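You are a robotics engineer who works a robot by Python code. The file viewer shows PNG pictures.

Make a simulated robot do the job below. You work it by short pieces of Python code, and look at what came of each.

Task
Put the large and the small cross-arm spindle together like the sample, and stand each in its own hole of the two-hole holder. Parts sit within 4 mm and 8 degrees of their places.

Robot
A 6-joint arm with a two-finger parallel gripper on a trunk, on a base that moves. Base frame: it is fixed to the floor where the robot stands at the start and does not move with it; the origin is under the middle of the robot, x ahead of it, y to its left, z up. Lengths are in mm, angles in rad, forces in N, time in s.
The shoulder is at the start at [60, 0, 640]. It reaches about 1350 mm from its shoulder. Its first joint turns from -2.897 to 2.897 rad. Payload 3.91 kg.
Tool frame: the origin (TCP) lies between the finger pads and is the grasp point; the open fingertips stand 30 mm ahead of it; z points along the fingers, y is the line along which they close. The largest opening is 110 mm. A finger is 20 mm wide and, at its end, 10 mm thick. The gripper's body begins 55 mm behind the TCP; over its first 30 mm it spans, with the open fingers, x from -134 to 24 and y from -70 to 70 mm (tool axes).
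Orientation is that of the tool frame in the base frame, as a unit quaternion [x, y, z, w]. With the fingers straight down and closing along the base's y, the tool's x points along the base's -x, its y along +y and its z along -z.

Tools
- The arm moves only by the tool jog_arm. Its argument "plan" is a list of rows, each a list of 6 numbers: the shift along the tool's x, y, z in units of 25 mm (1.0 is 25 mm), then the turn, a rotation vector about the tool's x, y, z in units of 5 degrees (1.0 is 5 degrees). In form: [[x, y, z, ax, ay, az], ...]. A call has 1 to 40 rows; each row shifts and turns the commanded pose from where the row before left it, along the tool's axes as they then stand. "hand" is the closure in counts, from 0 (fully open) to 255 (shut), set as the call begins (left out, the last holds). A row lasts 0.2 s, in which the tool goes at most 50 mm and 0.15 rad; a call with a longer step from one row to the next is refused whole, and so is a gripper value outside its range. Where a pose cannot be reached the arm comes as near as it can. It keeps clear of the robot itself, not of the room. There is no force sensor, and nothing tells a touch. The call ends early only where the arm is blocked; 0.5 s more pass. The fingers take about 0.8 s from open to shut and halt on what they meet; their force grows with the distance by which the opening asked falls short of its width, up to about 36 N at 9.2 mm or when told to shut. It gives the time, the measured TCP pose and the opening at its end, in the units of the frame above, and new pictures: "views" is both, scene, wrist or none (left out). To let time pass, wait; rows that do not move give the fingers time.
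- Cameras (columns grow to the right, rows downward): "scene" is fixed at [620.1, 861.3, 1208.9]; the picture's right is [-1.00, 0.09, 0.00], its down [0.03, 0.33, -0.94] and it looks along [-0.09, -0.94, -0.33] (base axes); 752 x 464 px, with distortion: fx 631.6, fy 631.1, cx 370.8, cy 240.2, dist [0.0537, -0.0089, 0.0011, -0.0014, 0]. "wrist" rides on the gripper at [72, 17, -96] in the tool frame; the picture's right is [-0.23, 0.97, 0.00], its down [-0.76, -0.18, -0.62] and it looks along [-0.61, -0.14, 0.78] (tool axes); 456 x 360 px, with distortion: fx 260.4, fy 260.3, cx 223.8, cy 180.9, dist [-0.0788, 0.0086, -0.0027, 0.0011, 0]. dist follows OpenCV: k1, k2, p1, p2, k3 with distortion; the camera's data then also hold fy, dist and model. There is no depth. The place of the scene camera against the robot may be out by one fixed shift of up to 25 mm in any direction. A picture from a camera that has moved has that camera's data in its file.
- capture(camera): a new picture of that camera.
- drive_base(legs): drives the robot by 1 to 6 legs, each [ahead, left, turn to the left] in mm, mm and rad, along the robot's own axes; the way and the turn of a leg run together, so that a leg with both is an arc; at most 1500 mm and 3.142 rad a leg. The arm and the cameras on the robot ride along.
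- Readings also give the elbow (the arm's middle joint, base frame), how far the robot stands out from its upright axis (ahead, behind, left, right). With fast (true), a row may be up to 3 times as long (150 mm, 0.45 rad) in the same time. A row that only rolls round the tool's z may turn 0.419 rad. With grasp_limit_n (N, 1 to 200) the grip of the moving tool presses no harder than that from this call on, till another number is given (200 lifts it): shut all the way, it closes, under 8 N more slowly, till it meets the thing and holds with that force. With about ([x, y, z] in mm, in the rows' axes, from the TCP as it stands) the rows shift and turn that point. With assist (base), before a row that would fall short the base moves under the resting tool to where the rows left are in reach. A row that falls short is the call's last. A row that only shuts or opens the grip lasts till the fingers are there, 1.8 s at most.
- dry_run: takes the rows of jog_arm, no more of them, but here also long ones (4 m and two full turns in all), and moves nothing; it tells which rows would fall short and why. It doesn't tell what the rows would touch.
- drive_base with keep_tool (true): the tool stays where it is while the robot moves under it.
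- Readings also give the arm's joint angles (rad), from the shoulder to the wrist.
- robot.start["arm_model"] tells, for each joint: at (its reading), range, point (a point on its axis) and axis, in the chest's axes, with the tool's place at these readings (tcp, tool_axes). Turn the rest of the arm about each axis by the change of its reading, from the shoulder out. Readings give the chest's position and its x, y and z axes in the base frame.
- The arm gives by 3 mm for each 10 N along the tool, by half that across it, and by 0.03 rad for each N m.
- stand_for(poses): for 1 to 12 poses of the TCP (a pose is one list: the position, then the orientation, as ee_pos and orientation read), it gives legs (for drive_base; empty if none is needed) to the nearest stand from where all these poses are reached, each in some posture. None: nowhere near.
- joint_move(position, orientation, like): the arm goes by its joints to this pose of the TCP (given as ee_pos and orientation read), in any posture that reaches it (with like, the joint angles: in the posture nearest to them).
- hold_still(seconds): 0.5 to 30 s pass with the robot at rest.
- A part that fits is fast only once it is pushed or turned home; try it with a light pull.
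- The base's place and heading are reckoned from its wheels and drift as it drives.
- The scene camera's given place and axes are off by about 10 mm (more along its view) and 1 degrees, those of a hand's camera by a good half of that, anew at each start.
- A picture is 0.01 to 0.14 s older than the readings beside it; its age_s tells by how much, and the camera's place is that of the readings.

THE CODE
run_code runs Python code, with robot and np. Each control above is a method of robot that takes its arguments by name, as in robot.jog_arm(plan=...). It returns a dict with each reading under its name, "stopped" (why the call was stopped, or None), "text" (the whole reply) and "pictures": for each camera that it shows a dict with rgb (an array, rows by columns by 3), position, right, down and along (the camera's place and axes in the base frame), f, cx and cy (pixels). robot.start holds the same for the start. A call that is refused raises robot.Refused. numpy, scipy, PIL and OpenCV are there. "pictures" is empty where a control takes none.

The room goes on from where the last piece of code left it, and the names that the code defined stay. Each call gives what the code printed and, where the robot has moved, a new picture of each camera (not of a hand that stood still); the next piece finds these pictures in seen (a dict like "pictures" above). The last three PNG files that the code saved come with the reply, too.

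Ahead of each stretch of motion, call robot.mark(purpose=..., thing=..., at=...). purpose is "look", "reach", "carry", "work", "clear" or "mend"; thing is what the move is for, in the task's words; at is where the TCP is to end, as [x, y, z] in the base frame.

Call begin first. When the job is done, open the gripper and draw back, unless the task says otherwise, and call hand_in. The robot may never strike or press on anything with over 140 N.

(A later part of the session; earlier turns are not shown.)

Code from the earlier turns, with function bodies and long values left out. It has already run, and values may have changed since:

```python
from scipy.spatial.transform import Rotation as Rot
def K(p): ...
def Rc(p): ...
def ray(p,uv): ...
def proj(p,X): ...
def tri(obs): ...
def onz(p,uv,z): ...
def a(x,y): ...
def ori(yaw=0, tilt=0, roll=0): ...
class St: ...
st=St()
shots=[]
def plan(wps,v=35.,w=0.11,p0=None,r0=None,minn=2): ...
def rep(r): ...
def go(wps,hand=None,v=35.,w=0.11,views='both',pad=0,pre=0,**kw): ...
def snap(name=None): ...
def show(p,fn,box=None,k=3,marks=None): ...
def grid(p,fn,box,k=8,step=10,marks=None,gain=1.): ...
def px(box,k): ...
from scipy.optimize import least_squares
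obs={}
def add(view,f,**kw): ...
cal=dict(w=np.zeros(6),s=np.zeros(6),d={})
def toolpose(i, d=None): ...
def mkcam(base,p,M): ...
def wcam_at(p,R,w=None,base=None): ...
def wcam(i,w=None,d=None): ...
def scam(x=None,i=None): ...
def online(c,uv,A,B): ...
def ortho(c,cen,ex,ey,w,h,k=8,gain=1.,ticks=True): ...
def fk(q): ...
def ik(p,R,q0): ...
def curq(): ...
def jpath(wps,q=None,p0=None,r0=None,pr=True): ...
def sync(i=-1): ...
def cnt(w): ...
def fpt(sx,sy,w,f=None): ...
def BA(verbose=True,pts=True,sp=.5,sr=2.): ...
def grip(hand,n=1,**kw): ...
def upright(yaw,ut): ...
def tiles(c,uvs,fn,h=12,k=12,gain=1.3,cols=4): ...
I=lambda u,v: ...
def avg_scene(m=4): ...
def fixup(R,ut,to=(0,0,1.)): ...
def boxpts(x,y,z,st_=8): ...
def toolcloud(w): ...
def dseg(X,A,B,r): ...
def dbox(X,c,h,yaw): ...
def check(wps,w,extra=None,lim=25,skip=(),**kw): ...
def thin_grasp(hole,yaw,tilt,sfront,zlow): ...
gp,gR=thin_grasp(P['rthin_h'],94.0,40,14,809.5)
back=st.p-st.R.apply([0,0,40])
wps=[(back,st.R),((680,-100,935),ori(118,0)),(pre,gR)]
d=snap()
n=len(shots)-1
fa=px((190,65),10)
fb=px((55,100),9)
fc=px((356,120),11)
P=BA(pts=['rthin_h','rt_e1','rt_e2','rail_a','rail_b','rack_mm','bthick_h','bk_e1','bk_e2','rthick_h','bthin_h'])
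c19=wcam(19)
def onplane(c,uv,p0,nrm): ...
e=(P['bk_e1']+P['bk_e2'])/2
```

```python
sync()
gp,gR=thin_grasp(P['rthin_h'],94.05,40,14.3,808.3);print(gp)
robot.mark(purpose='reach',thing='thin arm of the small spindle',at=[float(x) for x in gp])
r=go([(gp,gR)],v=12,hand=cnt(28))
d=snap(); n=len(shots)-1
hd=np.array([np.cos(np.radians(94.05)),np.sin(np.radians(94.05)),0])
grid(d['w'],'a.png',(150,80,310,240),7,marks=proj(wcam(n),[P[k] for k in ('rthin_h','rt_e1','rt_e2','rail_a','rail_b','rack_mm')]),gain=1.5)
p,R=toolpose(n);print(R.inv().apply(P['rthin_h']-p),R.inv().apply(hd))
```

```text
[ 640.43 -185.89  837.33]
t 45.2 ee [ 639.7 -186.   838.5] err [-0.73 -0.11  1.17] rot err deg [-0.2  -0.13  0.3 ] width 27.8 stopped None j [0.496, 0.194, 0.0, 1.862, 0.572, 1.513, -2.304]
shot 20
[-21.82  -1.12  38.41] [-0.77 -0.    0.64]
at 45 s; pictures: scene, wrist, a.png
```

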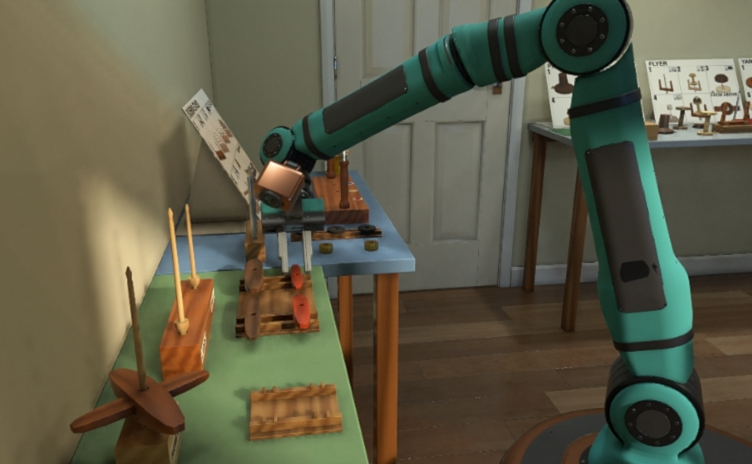

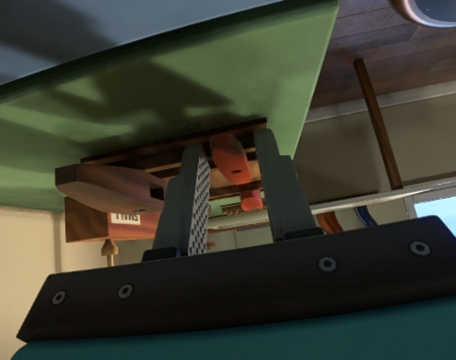

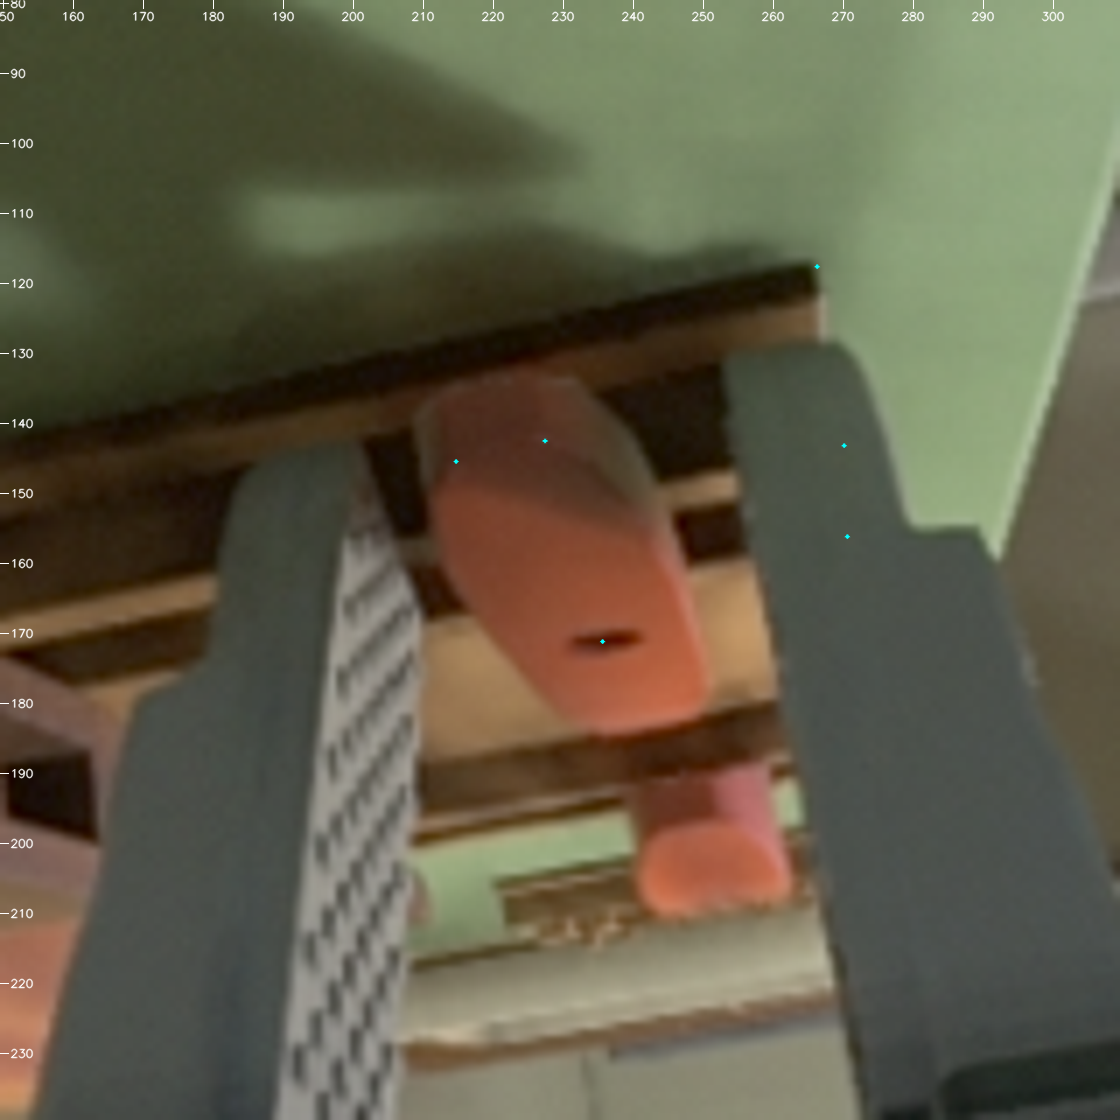

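```python
sync()
r=go([(st.p+st.R.apply([0,-1.0,0])+[0,0,-.5],st.R)],hand=cnt(22))
d=snap()
r=grip(255)
d=snap(); n=len(shots)-1
mk=[P[k] for k in ('rthin_h','rt_e1','rt_e2','rack_mm','bthick_h')]
grid(shots[n-1]['w'],'a.png',(180,105,290,215),9,marks=proj(wcam(n-1),mk),gain=1.6)
grid(d['w'],'b.png',(180,105,290,215),9,marks=proj(wcam(n),mk),gain=1.6)
```

```text
t 45.8 ee [ 640.6 -184.6  836.5] err [ 0.15  1.73 -0.76] rot err deg [0.12 0.11 0.01] width 22.0 stopped None j [0.494, 0.195, 0.0, 1.861, 0.572, 1.515, -2.304]
shot 21
t 46.4 ee [ 640.4 -186.8  836.7] err [-0.05 -0.47 -0.56] rot err deg [0.19 0.13 0.19] width 17.1 stopped None j [0.496, 0.197, 0.0, 1.861, 0.574, 1.515, -2.304]
shot 22
at 46 s; pictures: scene, wrist, a.png, b.png
```

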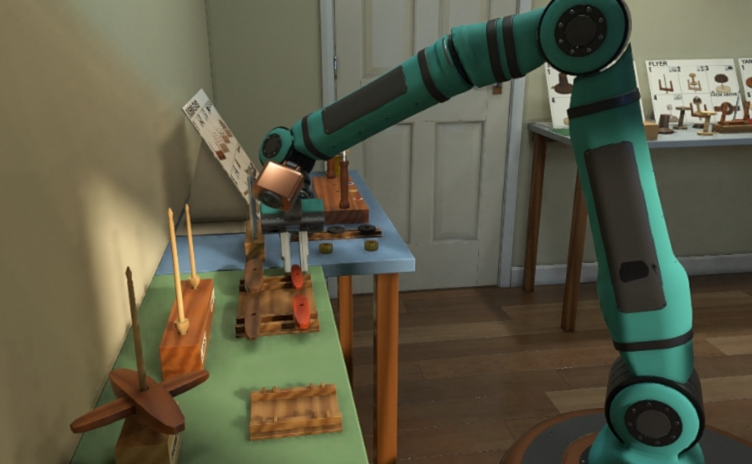

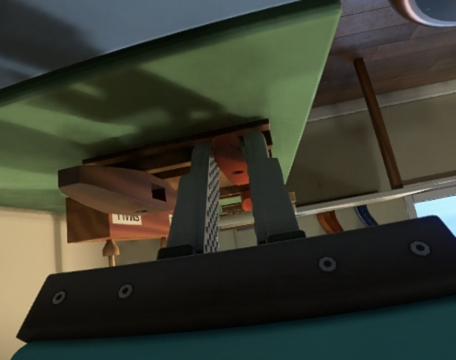

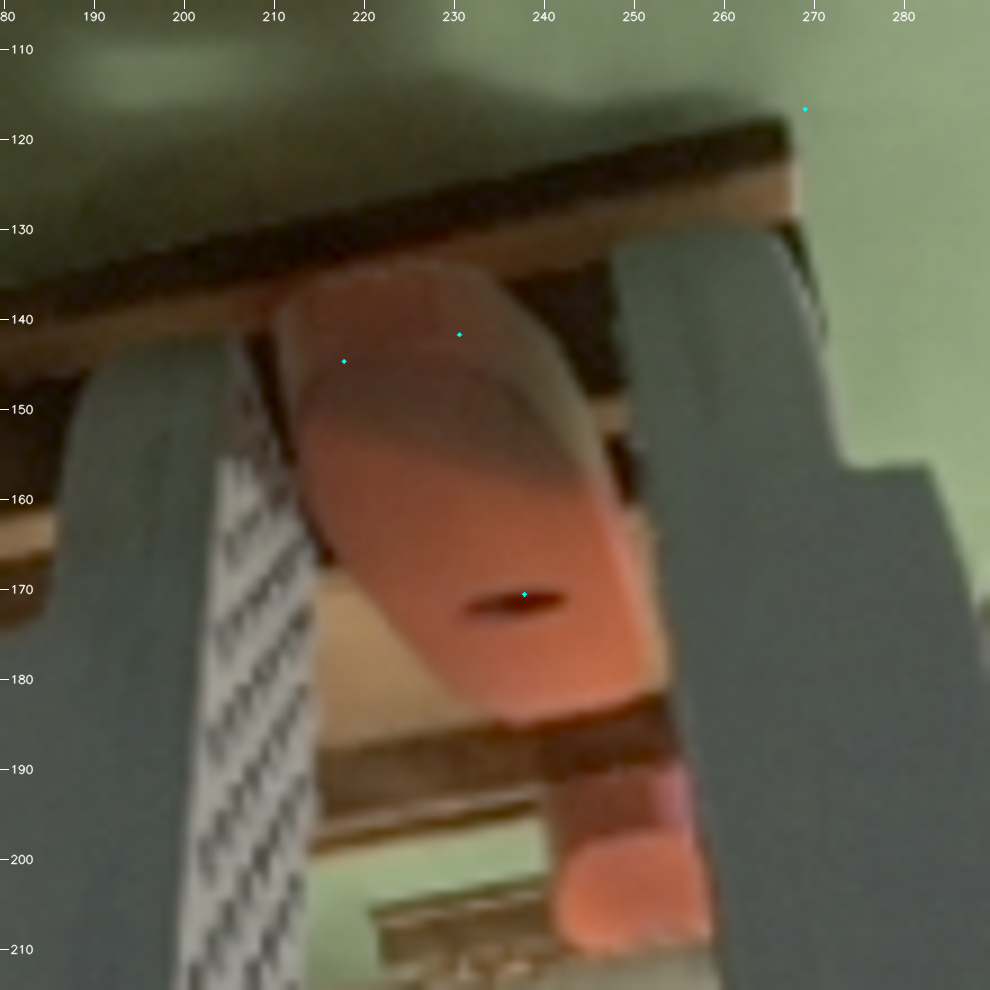

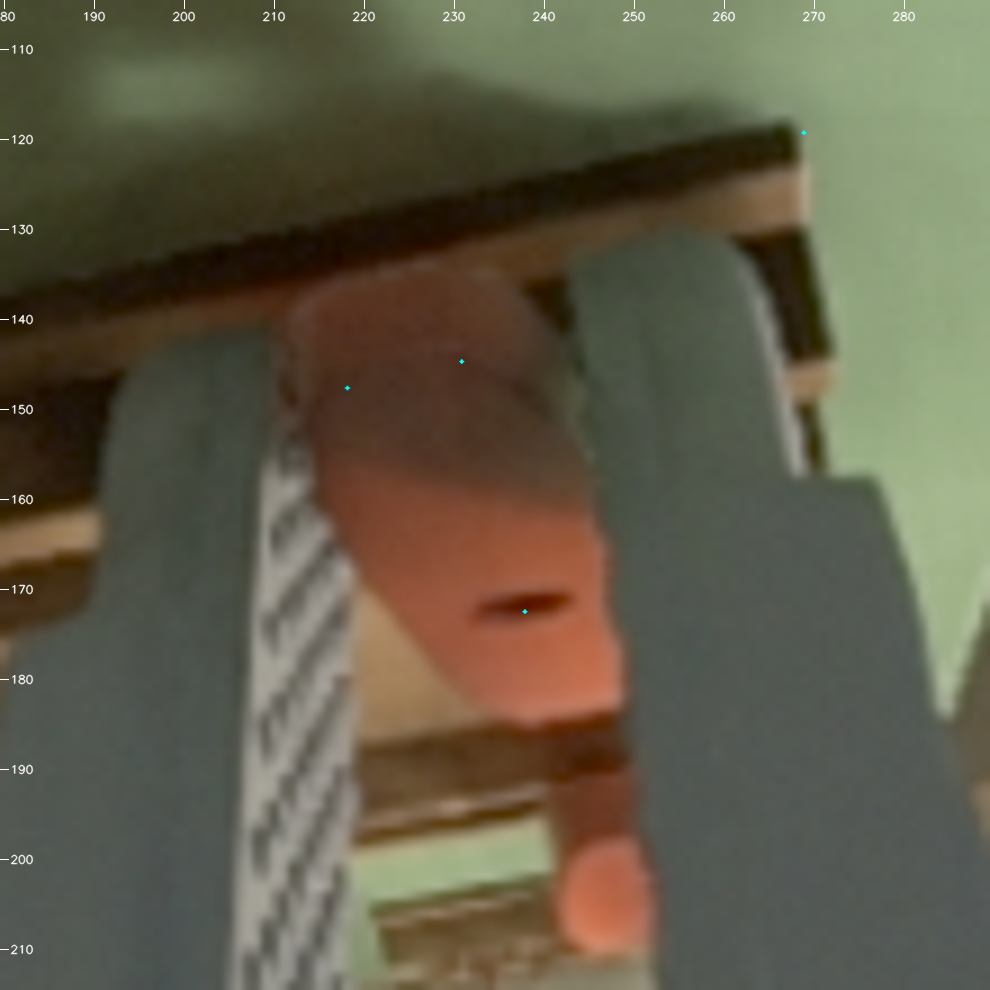

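```python
tiles(shots[22]['w'],proj(wcam(22),[P[k] for k in ('bthick_h','hold_t_m','hold_t_mp','sm4','bk_e1','bk_e2','rail_a','rack_mm')]),'a.png',gain=1.6)
def blob(c,uv,h=8,hv=None,thr=.5,ch=None):
    hv=h if hv is None else hv
    u0,v0=int(round(uv[0])),int(round(uv[1]));g=c['rgb'][v0-hv:v0+hv+1,u0-h:u0+h+1].astype(float);g=g.sum(2) if ch is None else g[...,ch]
    bg=np.median(g);w=np.clip((bg-g)/(bg-g.min())-thr*.5,0,None);V,U=np.mgrid[v0-hv:v0+hv+1,u0-h:u0+h+1]
    return np.array([(w*U).sum(),(w*V).sum()])/w.sum()
print(blob(shots[22]['w'],(237,171.5),7,4),blob(shots[21]['w'],(237,171.5),7,4),blob(shots[20]['w'],(236,171),7,4))
```

```text
[237.62 171.81] [236.72 171.67] [236.04 171.07]
at 46 s; pictures: a.png
```

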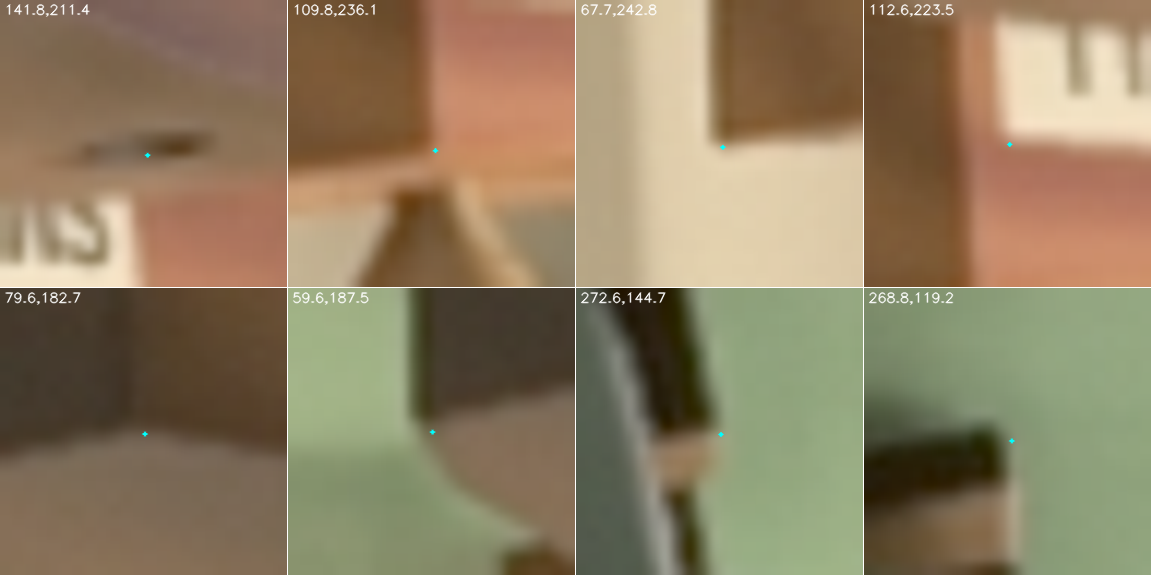

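```python
def locate(i,pts,sp=.6,sr=2.5):
    X=np.array([P[k] for k in pts]);U=np.array(list(pts.values()),float)
    def e(dv): return np.r_[(proj(wcam(i,None,dv),X)-U).ravel()/.4,dv[:3]/sp,dv[3:]/sr]
    so=least_squares(e,np.zeros(6),loss='soft_l1',f_scale=1.5);cal['d'][i]=so.x
    print('locate',i,so.x,'res',(e(so.x)[:-6]*.4).round(1))
locate(22,dict(bthick_h=(141.7,210.7),hold_t_m=(109.4,236.2),hold_t_mp=(66.9,242.6),sm4=(112.1,222.9),bk_e1=(78.5,182.3),bk_e2=(58.0,186.8),rail_a=(271.9,144.0),rack_mm=(267.8,117.8),rthin_h=(237.6,171.8)))
sync(22)
# part frame: x along the arm (away from the hand), z up, origin in the middle of the hole
pc=P['rthin_h']-[0,0,4.05];pR=Rot.from_euler('z',94.05,degrees=True)
hp=st.R.inv().apply(pc-st.p);hR=st.R.inv()*pR;print(hp,hR.as_matrix())
def tool_for(c,yaw,pitch=0,roll=0):
    R=Rot.from_euler('ZYX',[yaw,-pitch,roll],degrees=True)*hR.inv();return np.array(c,float)-R.apply(hp),R
def part_at(i):
    p,R=toolpose(i);e=(R*hR).as_euler('ZYX',degrees=True);return p+R.apply(hp),np.array([e[0],-e[1],e[2]])
held=hp+hR.apply(boxpts((-52,52),(-8.5,8.5),(-4,4),4))
C=np.array([P['rthick_h'][0],P['rthick_h'][1],823.8]);yS=4.1;h2=np.array([np.cos(np.radians(yS)),np.sin(np.radians(yS)),0])
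wps=[tool_for(pc+[0,0,16],94.05),tool_for((585,-85,842),52),tool_for(C-76*h2,yS)]
check(wps,17,extra=held,skip=('rthin',));jpath(wps);print(wps[-1][0])
```

```text
locate 22 [-0.26  0.45  0.39  0.86  1.53 -0.  ] res [-0.6  0.3 -0.1 -0.4  0.3 -0.   0.   0.4 -0.1 -0.3  0.3  0.1  0.1 -0.2  0.4  0.5 -0.3 -0.1]
[-19.71  -0.12  41.19] [[-0.77 -0.   -0.64]
 [-0.01  1.    0.  ]
 [ 0.64  0.   -0.77]]
17 rows {('fing', 'table'): (22.2, 0), ('fing', 'rack'): (11.2, 0), ('body', 'pins'): (15.5, 0), ('held', 'rack'): (6.8, 16), ('held', 'rthick'): (0.5, 11), ('held', 'table'): (19.3, 16)}
17 end [ 0.05 -0.41  2.44  0.2   0.42 -0.28] min [ 0.05 -0.41  1.84  0.2   0.42 -2.3 ] max [ 0.52  0.2   2.44  0.81  1.54 -0.28] step [0.08 0.06 0.06 0.18 0.1  0.28]
[509.72  -4.21 842.62]
at 46 s; pictures: none, as the robot has not moved
```

```python
wps=[tool_for(pc+[0,0,18],94.05),tool_for((568,-85,846),48),tool_for(C-80*h2+[0,-16,9],15),tool_for(C-76*h2,yS)]
check(wps,17,extra=held,skip=('rthin',));jpath(wps)
rows,poses=plan(wps);dr=robot.dry_run(plan=rows);print(dr['text'])
```

```text
17 rows {('fing', 'table'): (22.9, 0), ('fing', 'rack'): (11.8, 0), ('body', 'pins'): (15.5, 0), ('held', 'rack'): (6.8, 16), ('held', 'rthick'): (12.1, 16), ('held', 'table'): (19.3, 16)}
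17 end [ 0.05 -0.41  2.44  0.2   0.42 -0.28] min [ 0.05 -0.41  1.84  0.2   0.42 -2.3 ] max [ 0.53  0.2   2.44  0.81  1.54 -0.28] step [0.08 0.06 0.06 0.18 0.1  0.27]
every row is in reach
at 46 s; pictures: scene, wrist
```

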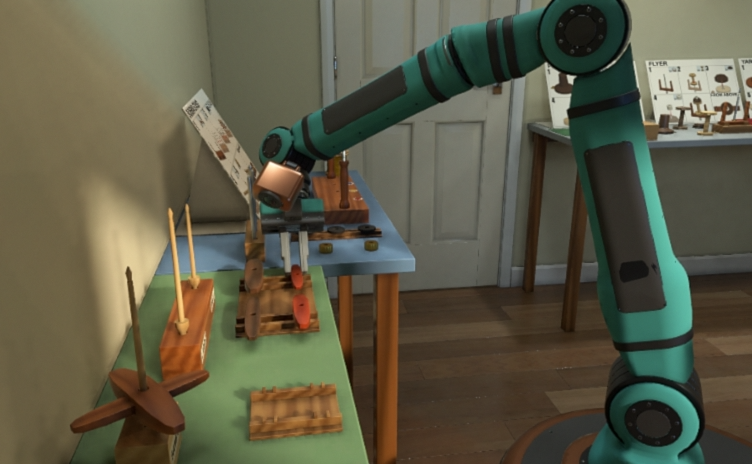

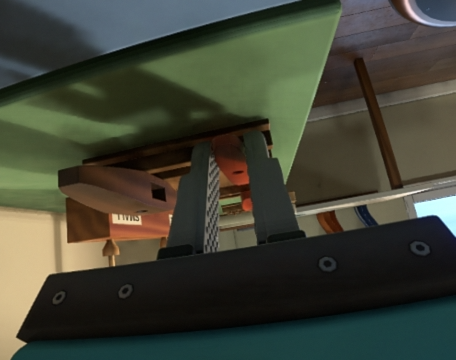

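```python
robot.mark(purpose='carry',thing='thin arm of the small spindle',at=[float(x) for x in wps[-1][0]])
r=go(wps,w=.095)
d=snap(); n=len(shots)-1
print(part_at(n))
def slotpts(C,yaw,hw,w,h):
    Rz=Rot.from_euler('z',yaw,degrees=True);return [C+Rz.apply([-hw,y,z]) for y in(-w/2,w/2) for z in(-h/2,h/2)]
def inhand(pts): return proj(wcam_at(np.zeros(3),Rot.identity()),hp+hR.apply(pts))
mk=np.vstack([proj(wcam(n),[P[k] for k in P]+slotpts(C,yS,12,18.3,9)),inhand([[0,0,4.05],[52,3,2.2],[52,-3,2.2]])])
grid(d['w'],'a.png',(130,120,350,260),6,marks=mk,gain=1.4)
c=avg_scene();p,R=toolpose(n)
grid(c,'b.png',(280,270,400,345),10,marks=proj(scam(),p+R.apply(hp+hR.apply([[0,0,4.05],[52,3,2.2],[52,3,-2.2]]))),gain=1.2)
```

```text
t 51.5 ee [509.8  -3.8 841.4] err [ 0.08  0.41 -1.22] rot err deg [-0.45  0.04 -0.2 ] width 17.1 stopped None j [0.04, -0.405, 0.0, 2.442, 0.173, 0.415, -0.253]
shot 23
(array([552.26,  -1.18, 822.32]), array([ 4.03, -0.09, -0.46]))
at 51 s; pictures: scene, wrist, a.png, b.png
```

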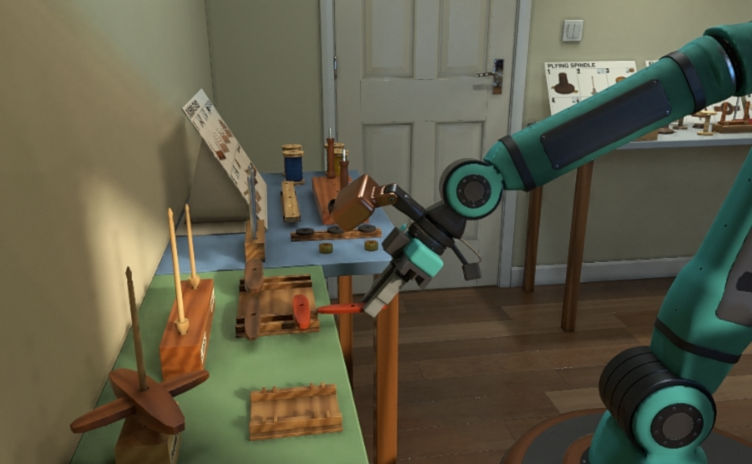

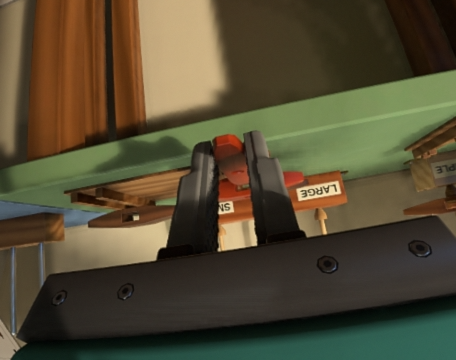

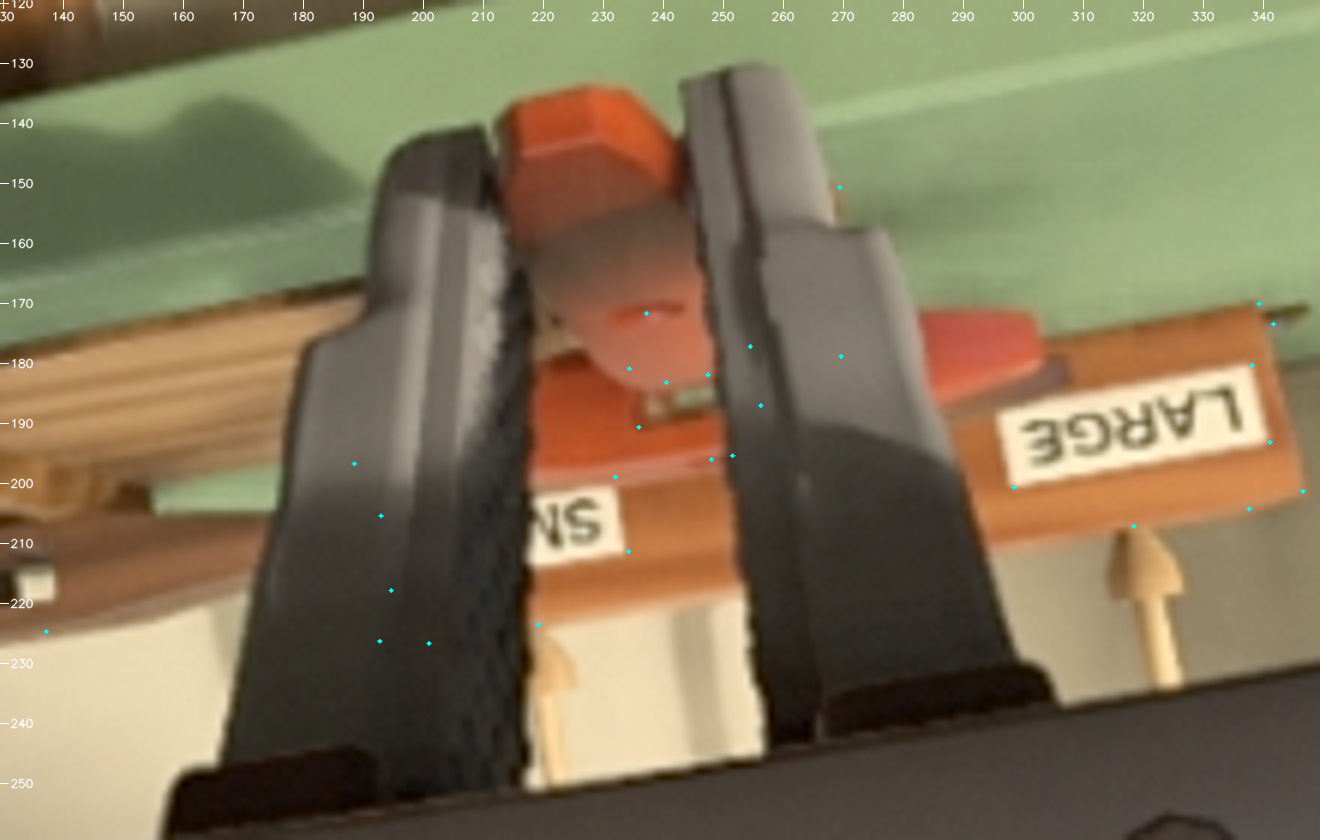

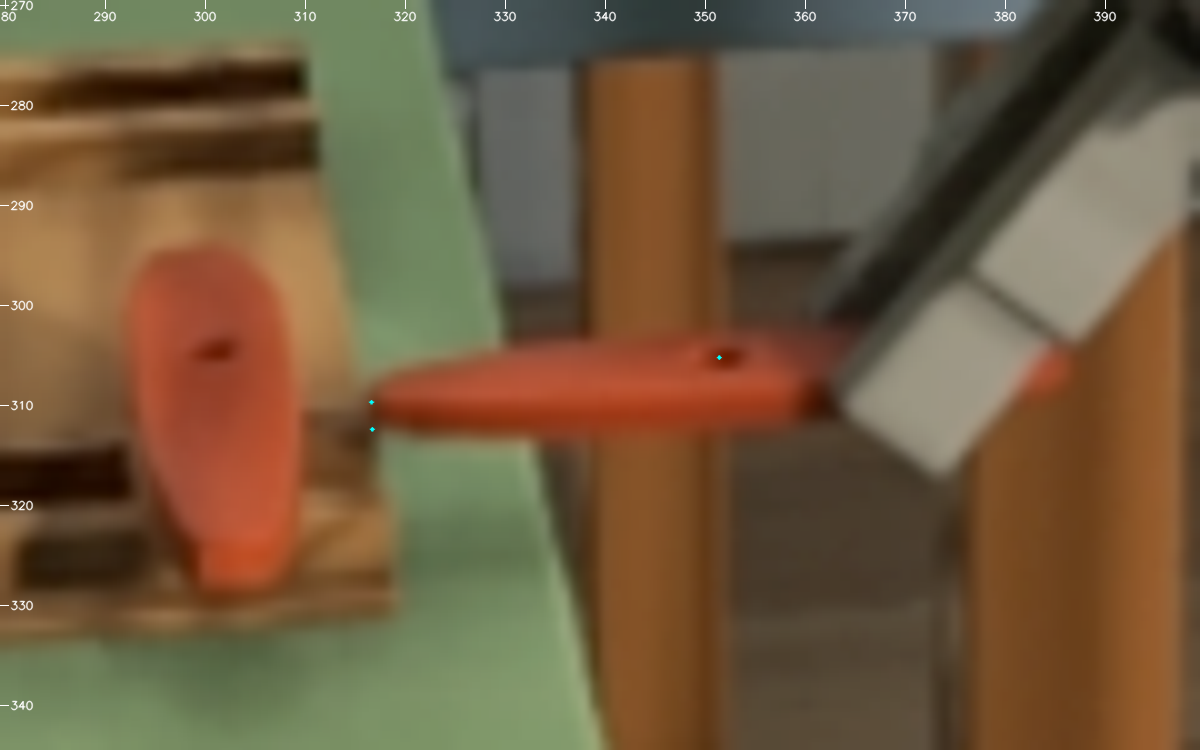

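```python
f=px((130,120),6)
add(23,f,lg2=(1251,363),lg3=(1270,441),lg4=(1012,488),lg1=(996,411),sm3=(626,552),hold_t_pp=(1304,490),hold_b_p=(1260,303))
grid(shots[23]['w'],'a.png',(212,130,262,205),14,gain=1.3)
P=BA(pts=['rthick_h','lg1','lg4','rail_a'])
print(part_at(23))
print('slot corner',onplane(wcam(23),f(641,425),C-12*h2,h2), slotpts(C,yS,12,18.3,9))
```

```text
w [ 6.87 -2.82 -1.92 -8.43 -5.61  5.98] sd [0.37 0.22 0.48 1.08 1.68 1.17]
s [-20.77  -3.77  12.11  -8.09   0.55   6.74] sd [1.88 1.77 2.2  2.15 3.16 1.64]
f [-0.43  0.78 -0.94] [0.16 0.16 0.5 ]
0 [-0.22 -0.03  0.02 -0.26 -0.13 -0.97]
1 [ 0.23 -0.89 -0.06 -0.62  2.66  0.42]
2 [-0.02  0.    0.17 -0.28  0.62  0.67]
3 [ 0.07  0.47 -0.01 -0.43 -0.41 -1.39]
4 [ 0.35 -0.11 -0.28 -0.33 -0.11  0.25]
6 [-0.44 -0.06 -0.22  0.21  0.38 -1.43]
7 [-0.02  0.24 -0.06  0.63  0.08  0.17]
10 [ 0.08  0.26  0.36  0.18  0.66 -0.  ]
11 [ 0.29 -0.08 -0.43  0.47  0.53 -0.57]
12 [-0.35  0.14  0.42  0.08 -0.97  2.6 ]
14 [-0.67  0.19 -0.03  0.35  1.25 -0.84]
18 [ 0.15 -0.17  0.09 -0.26 -0.24 -0.02]
19 [ 0.23 -0.26  0.02  0.53 -0.67 -0.68]
23 [ 0.15  0.08  0.02  0.8  -0.32 -0.6 ]
rms 0.7719886486175872
  res hold_t_p 1 [-0.46 -0.78]
  res collarS 1 [0.16 0.86]
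  res hold_t_pp 6 [0.13 0.97]
  res rail_a 14 [-0.22  0.9 ]
  res hold_t_pp 23 [-8.61  2.74]
  res tip 5 [-0.28  0.98]
rthick_h [627.     4.29 833.31] [0.4  0.38 0.51]
lg1 [749.19  73.2  816.98] [2.66 0.78 1.  ]
lg4 [752.97  74.03 834.49] [0.64 0.41 0.6 ]
rail_a [ 614.63 -164.76  814.07] [0.46 0.61 0.51]
(array([552.42,  -1.11, 822.35]), array([ 3.99, -0.07, -0.41]))
slot corner [615.67  -5.22 828.17] [array([615.7 ,  -5.67, 819.3 ]), array([615.7 ,  -5.67, 828.3 ]), array([614.39,  12.59, 819.3 ]), array([614.39,  12.59, 828.3 ])]
at 51 s; pictures: a.png
```

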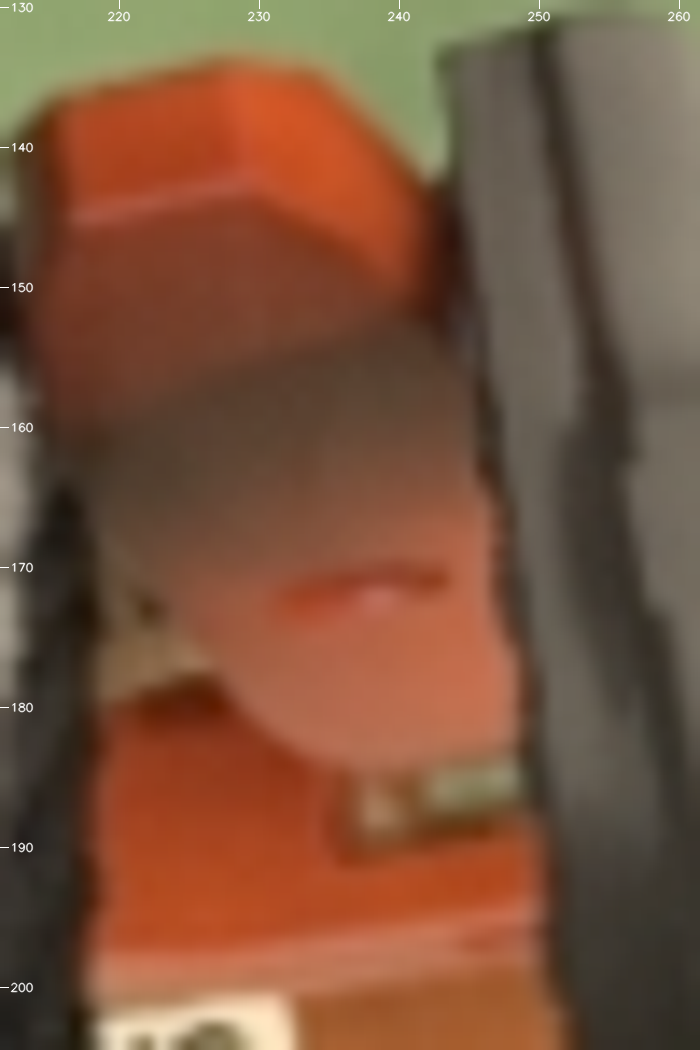

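```python
obs['hold_t_p'][23]=obs['hold_t_pp'].pop(23)
P=BA(verbose=False);print(part_at(23))
sync(23)
C=np.array([P['rthick_h'][0],P['rthick_h'][1]+.1,823.7])
wps=[tool_for(C-68*h2,yS),tool_for(C-44*h2,yS)]
robot.mark(purpose='work',thing='thin arm of the small spindle, through the slot of its thick arm',at=[float(x) for x in tool_for(C,yS)[0]])
r=go(wps,v=7)
d=snap(); n=len(shots)-1
print(part_at(n),C-44*h2)
mk=np.vstack([proj(wcam(n),[P[k] for k in P]+slotpts(C,yS,12,18.3,9)),inhand([[0,0,4.05]])])
grid(d['w'],'a.png',(160,120,380,240),6,marks=mk,gain=1.4)
c=avg_scene();p,R=toolpose(n)
grid(c,'b.png',(265,280,375,345),10,marks=proj(scam(),np.vstack([p+R.apply(hp+hR.apply([[0,0,4.05]])),P['rthick_h']])),gain=1.2)
```

```text
(array([552.39,  -1.09, 822.32]), array([ 4.03, -0.09, -0.44]))
t 53.2 ee [541.7  -1.2 842.4] err [ 0.06  0.67 -0.12] rot err deg [-0.03  0.17 -0.04] width 17.1 stopped None j [0.035, -0.346, 0.0, 2.4, 0.188, 0.398, -0.258]
shot 24
(array([583.38,   1.31, 823.57]), array([ 4.07, -0.11,  0.02])) [583.12   1.23 823.7 ]
at 53 s; pictures: scene, wrist, a.png, b.png
```

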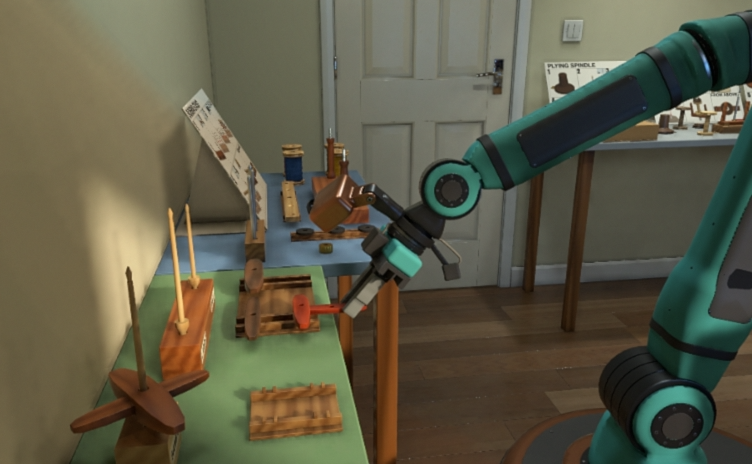

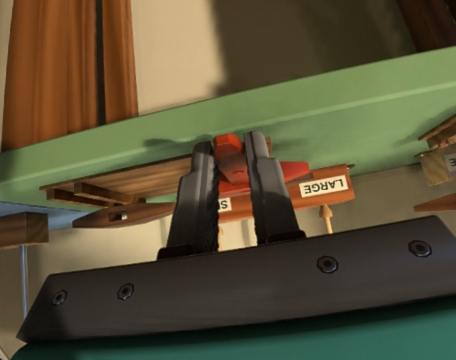

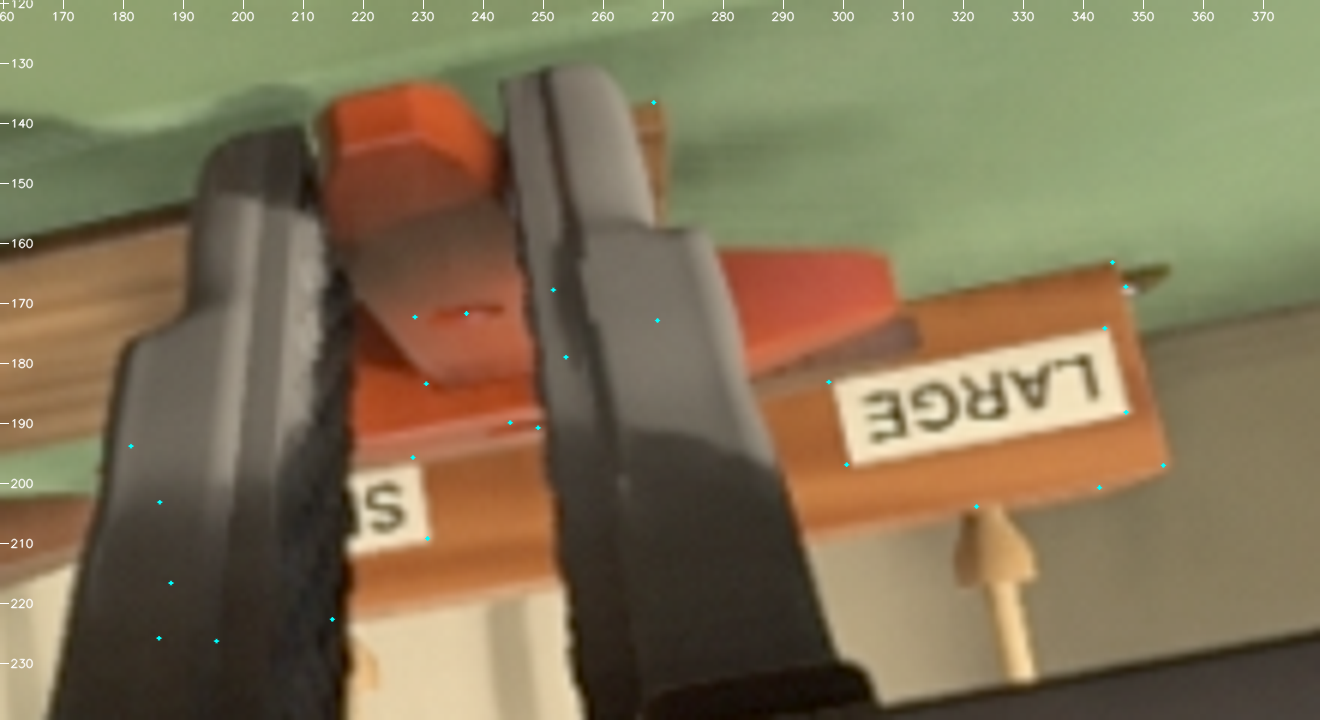

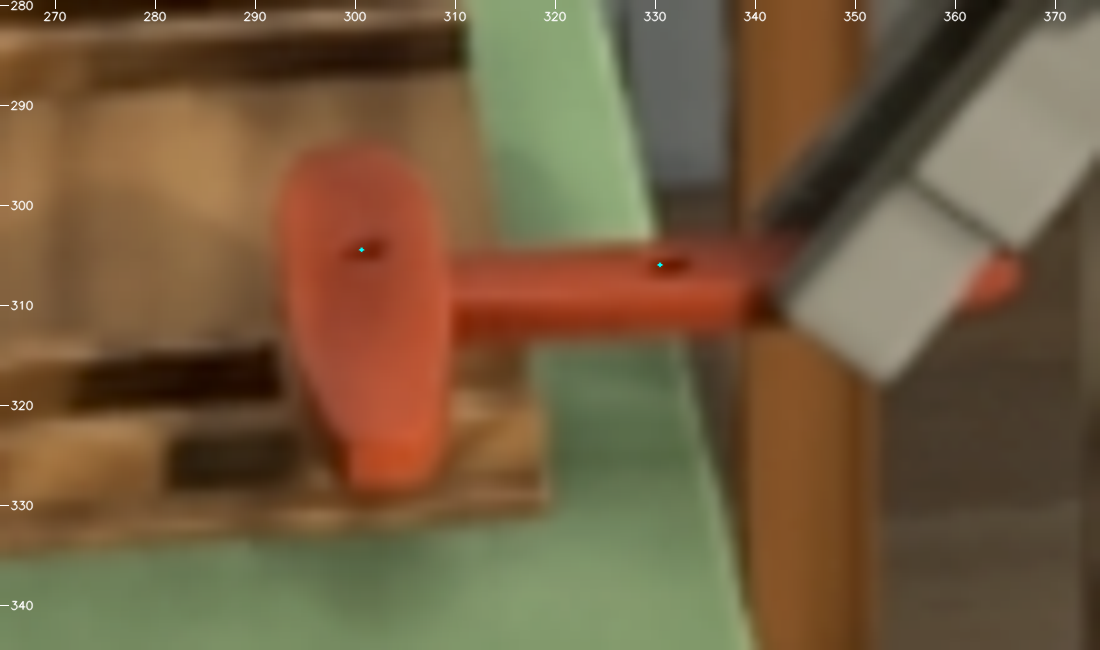

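```python
f=px((160,120),6)
locate(24,dict(lg2=f(1109,329),lg3=f(1130,411),lg4=f(849,467),lg1=f(833,381),sm3=f(430,540),sm2=f(420,463),hold_t_p=f(1168,464),hold_b_p=f(1117,262)))
print(part_at(24));sync(24)
r=go([tool_for(C-36*h2-[0,0,.1],yS),tool_for(C-18*h2-[0,0,.1],yS)],v=6)
d=snap(); n=len(shots)-1
print(part_at(n),C-18*h2)
mk=np.vstack([proj(wcam(n),[P[k] for k in P]+slotpts(C,yS,12,18.3,9)),inhand([[0,0,4.05]])])
grid(d['w'],'a.png',(160,120,380,240),6,marks=mk,gain=1.4)
c=avg_scene();p,R=toolpose(n)
grid(c,'b.png',(245,280,355,345),10,marks=proj(scam(),np.vstack([p+R.apply(hp+hR.apply([[0,0,4.05],[52,3,2.2]])),P['rthick_h']])),gain=1.2)
```

```text
locate 24 [ 0.02 -0.39 -0.27  1.35  1.15 -2.02] res [-0.  -0.1  0.   0.2  0.3 -0.3 -0.1  0.3  0.2 -0.  -0.6 -0.7 -0.1  0.2 -0.1  0. ]
(array([583.39,   0.86, 823.26]), array([ 3.95, -0.17,  0.1 ]))
t 54.9 ee [568.   -0.1 843.1] err [ 0.43 -0.09  0.68] rot err deg [ 0.11 -0.45 -0.  ] width 17.1 stopped None j [0.026, -0.298, 0.0, 2.367, 0.182, 0.374, -0.248]
shot 25
(array([609.61,   3.17, 824.57]), array([4.07, 0.38, 0.01])) [609.06   3.09 823.7 ]
at 55 s; pictures: scene, wrist, a.png, b.png
```

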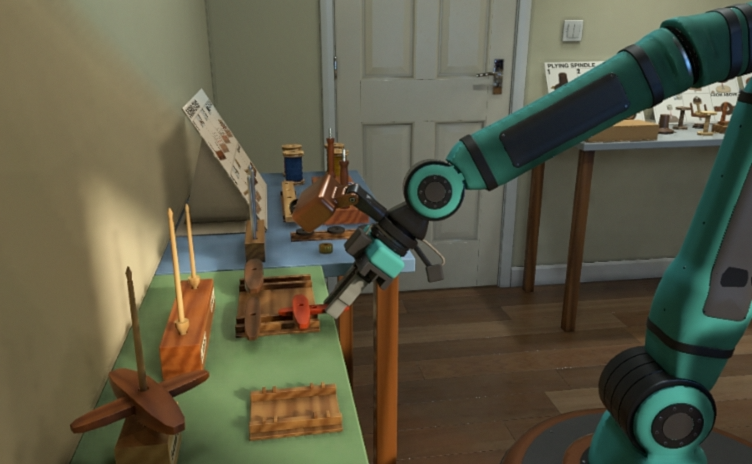

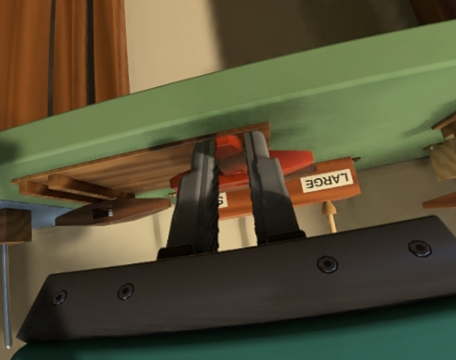

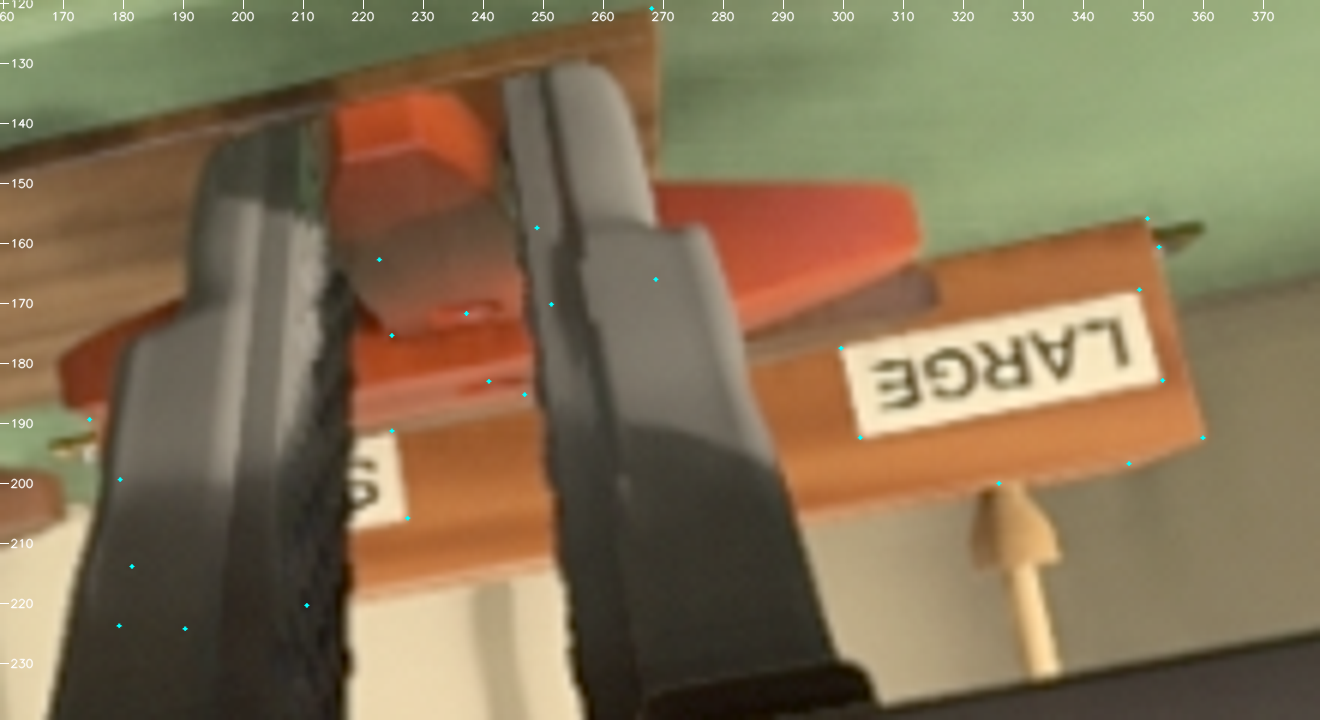

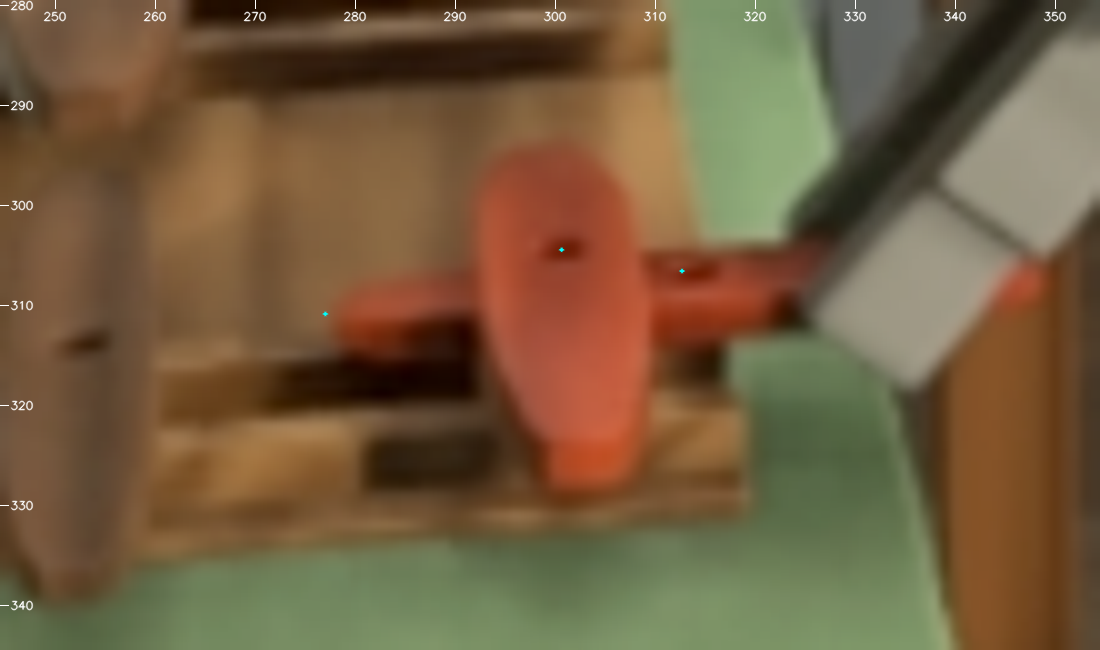

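```python
b1=blob(c,(300.8,304.4),4,2,ch=0);b2=blob(c,(313.7,306.4),4,1,ch=0)
X1=onz(c,b1,833.3);X2=onz(c,b2,828.0);print(b1,b2,X1,X2,(X1-X2)@h2)
f=px((160,120),6)
locate(25,dict(lg2=f(1140,291),lg3=f(1163,380),lg4=f(859,440),lg1=f(841,349),sm3=f(409,520),sm2=f(396,433),hold_t_p=f(1204,437),hold_b_p=f(1148,217)))
print(part_at(25));sync(25)
cc,ee=part_at(25)
tgt=cc+18.5*h2;tgt[2]=min(cc[2],824.0)
r=go([tool_for(tgt,ee[0],ee[1]*.5,0)],v=5)
d=snap(); n=len(shots)-1
print(part_at(n),tgt)
mk=np.vstack([proj(wcam(n),[P[k] for k in P]+slotpts(C,yS,12,18.3,9)),inhand([[0,0,4.05]])])
grid(d['w'],'a.png',(150,110,380,230),6,marks=mk,gain=1.4)
c=avg_scene();p,R=toolpose(n)
grid(c,'b.png',(245,280,355,345),10,marks=proj(scam(),np.vstack([p+R.apply(hp+hR.apply([[52,3,2.2],[-52,3,2.2]])),P['rthick_h']])),gain=1.2)
```

```text
[301.11 304.44] [314.66 306.59] [626.35   4.23 833.3 ] [606.73   2.06 828.  ] 19.728860214411487
locate 25 [-0.17 -0.11 -0.21  1.33  0.8  -0.64] res [-0.  -0.2  0.   0.1  0.3 -0.3  0.1 -0.  -0.1 -0.1 -0.5 -0.1 -0.1  0.2 -0.   0.3]
(array([609.42,   3.06, 824.34]), array([4.03, 0.34, 0.09]))
t 56.5 ee [585.1   1.4 843.6] err [-1.23  0.06  0.9 ] rot err deg [ 0.09 -0.13  0.07] width 17.1 stopped None j [0.023, -0.264, 0.0, 2.34, 0.18, 0.367, -0.244]
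shot 26
(array([627.29,   4.09, 824.18]), array([4.1 , 0.36, 0.03])) [627.88   4.39 824.  ]
at 56 s; pictures: scene, wrist, a.png, b.png
```

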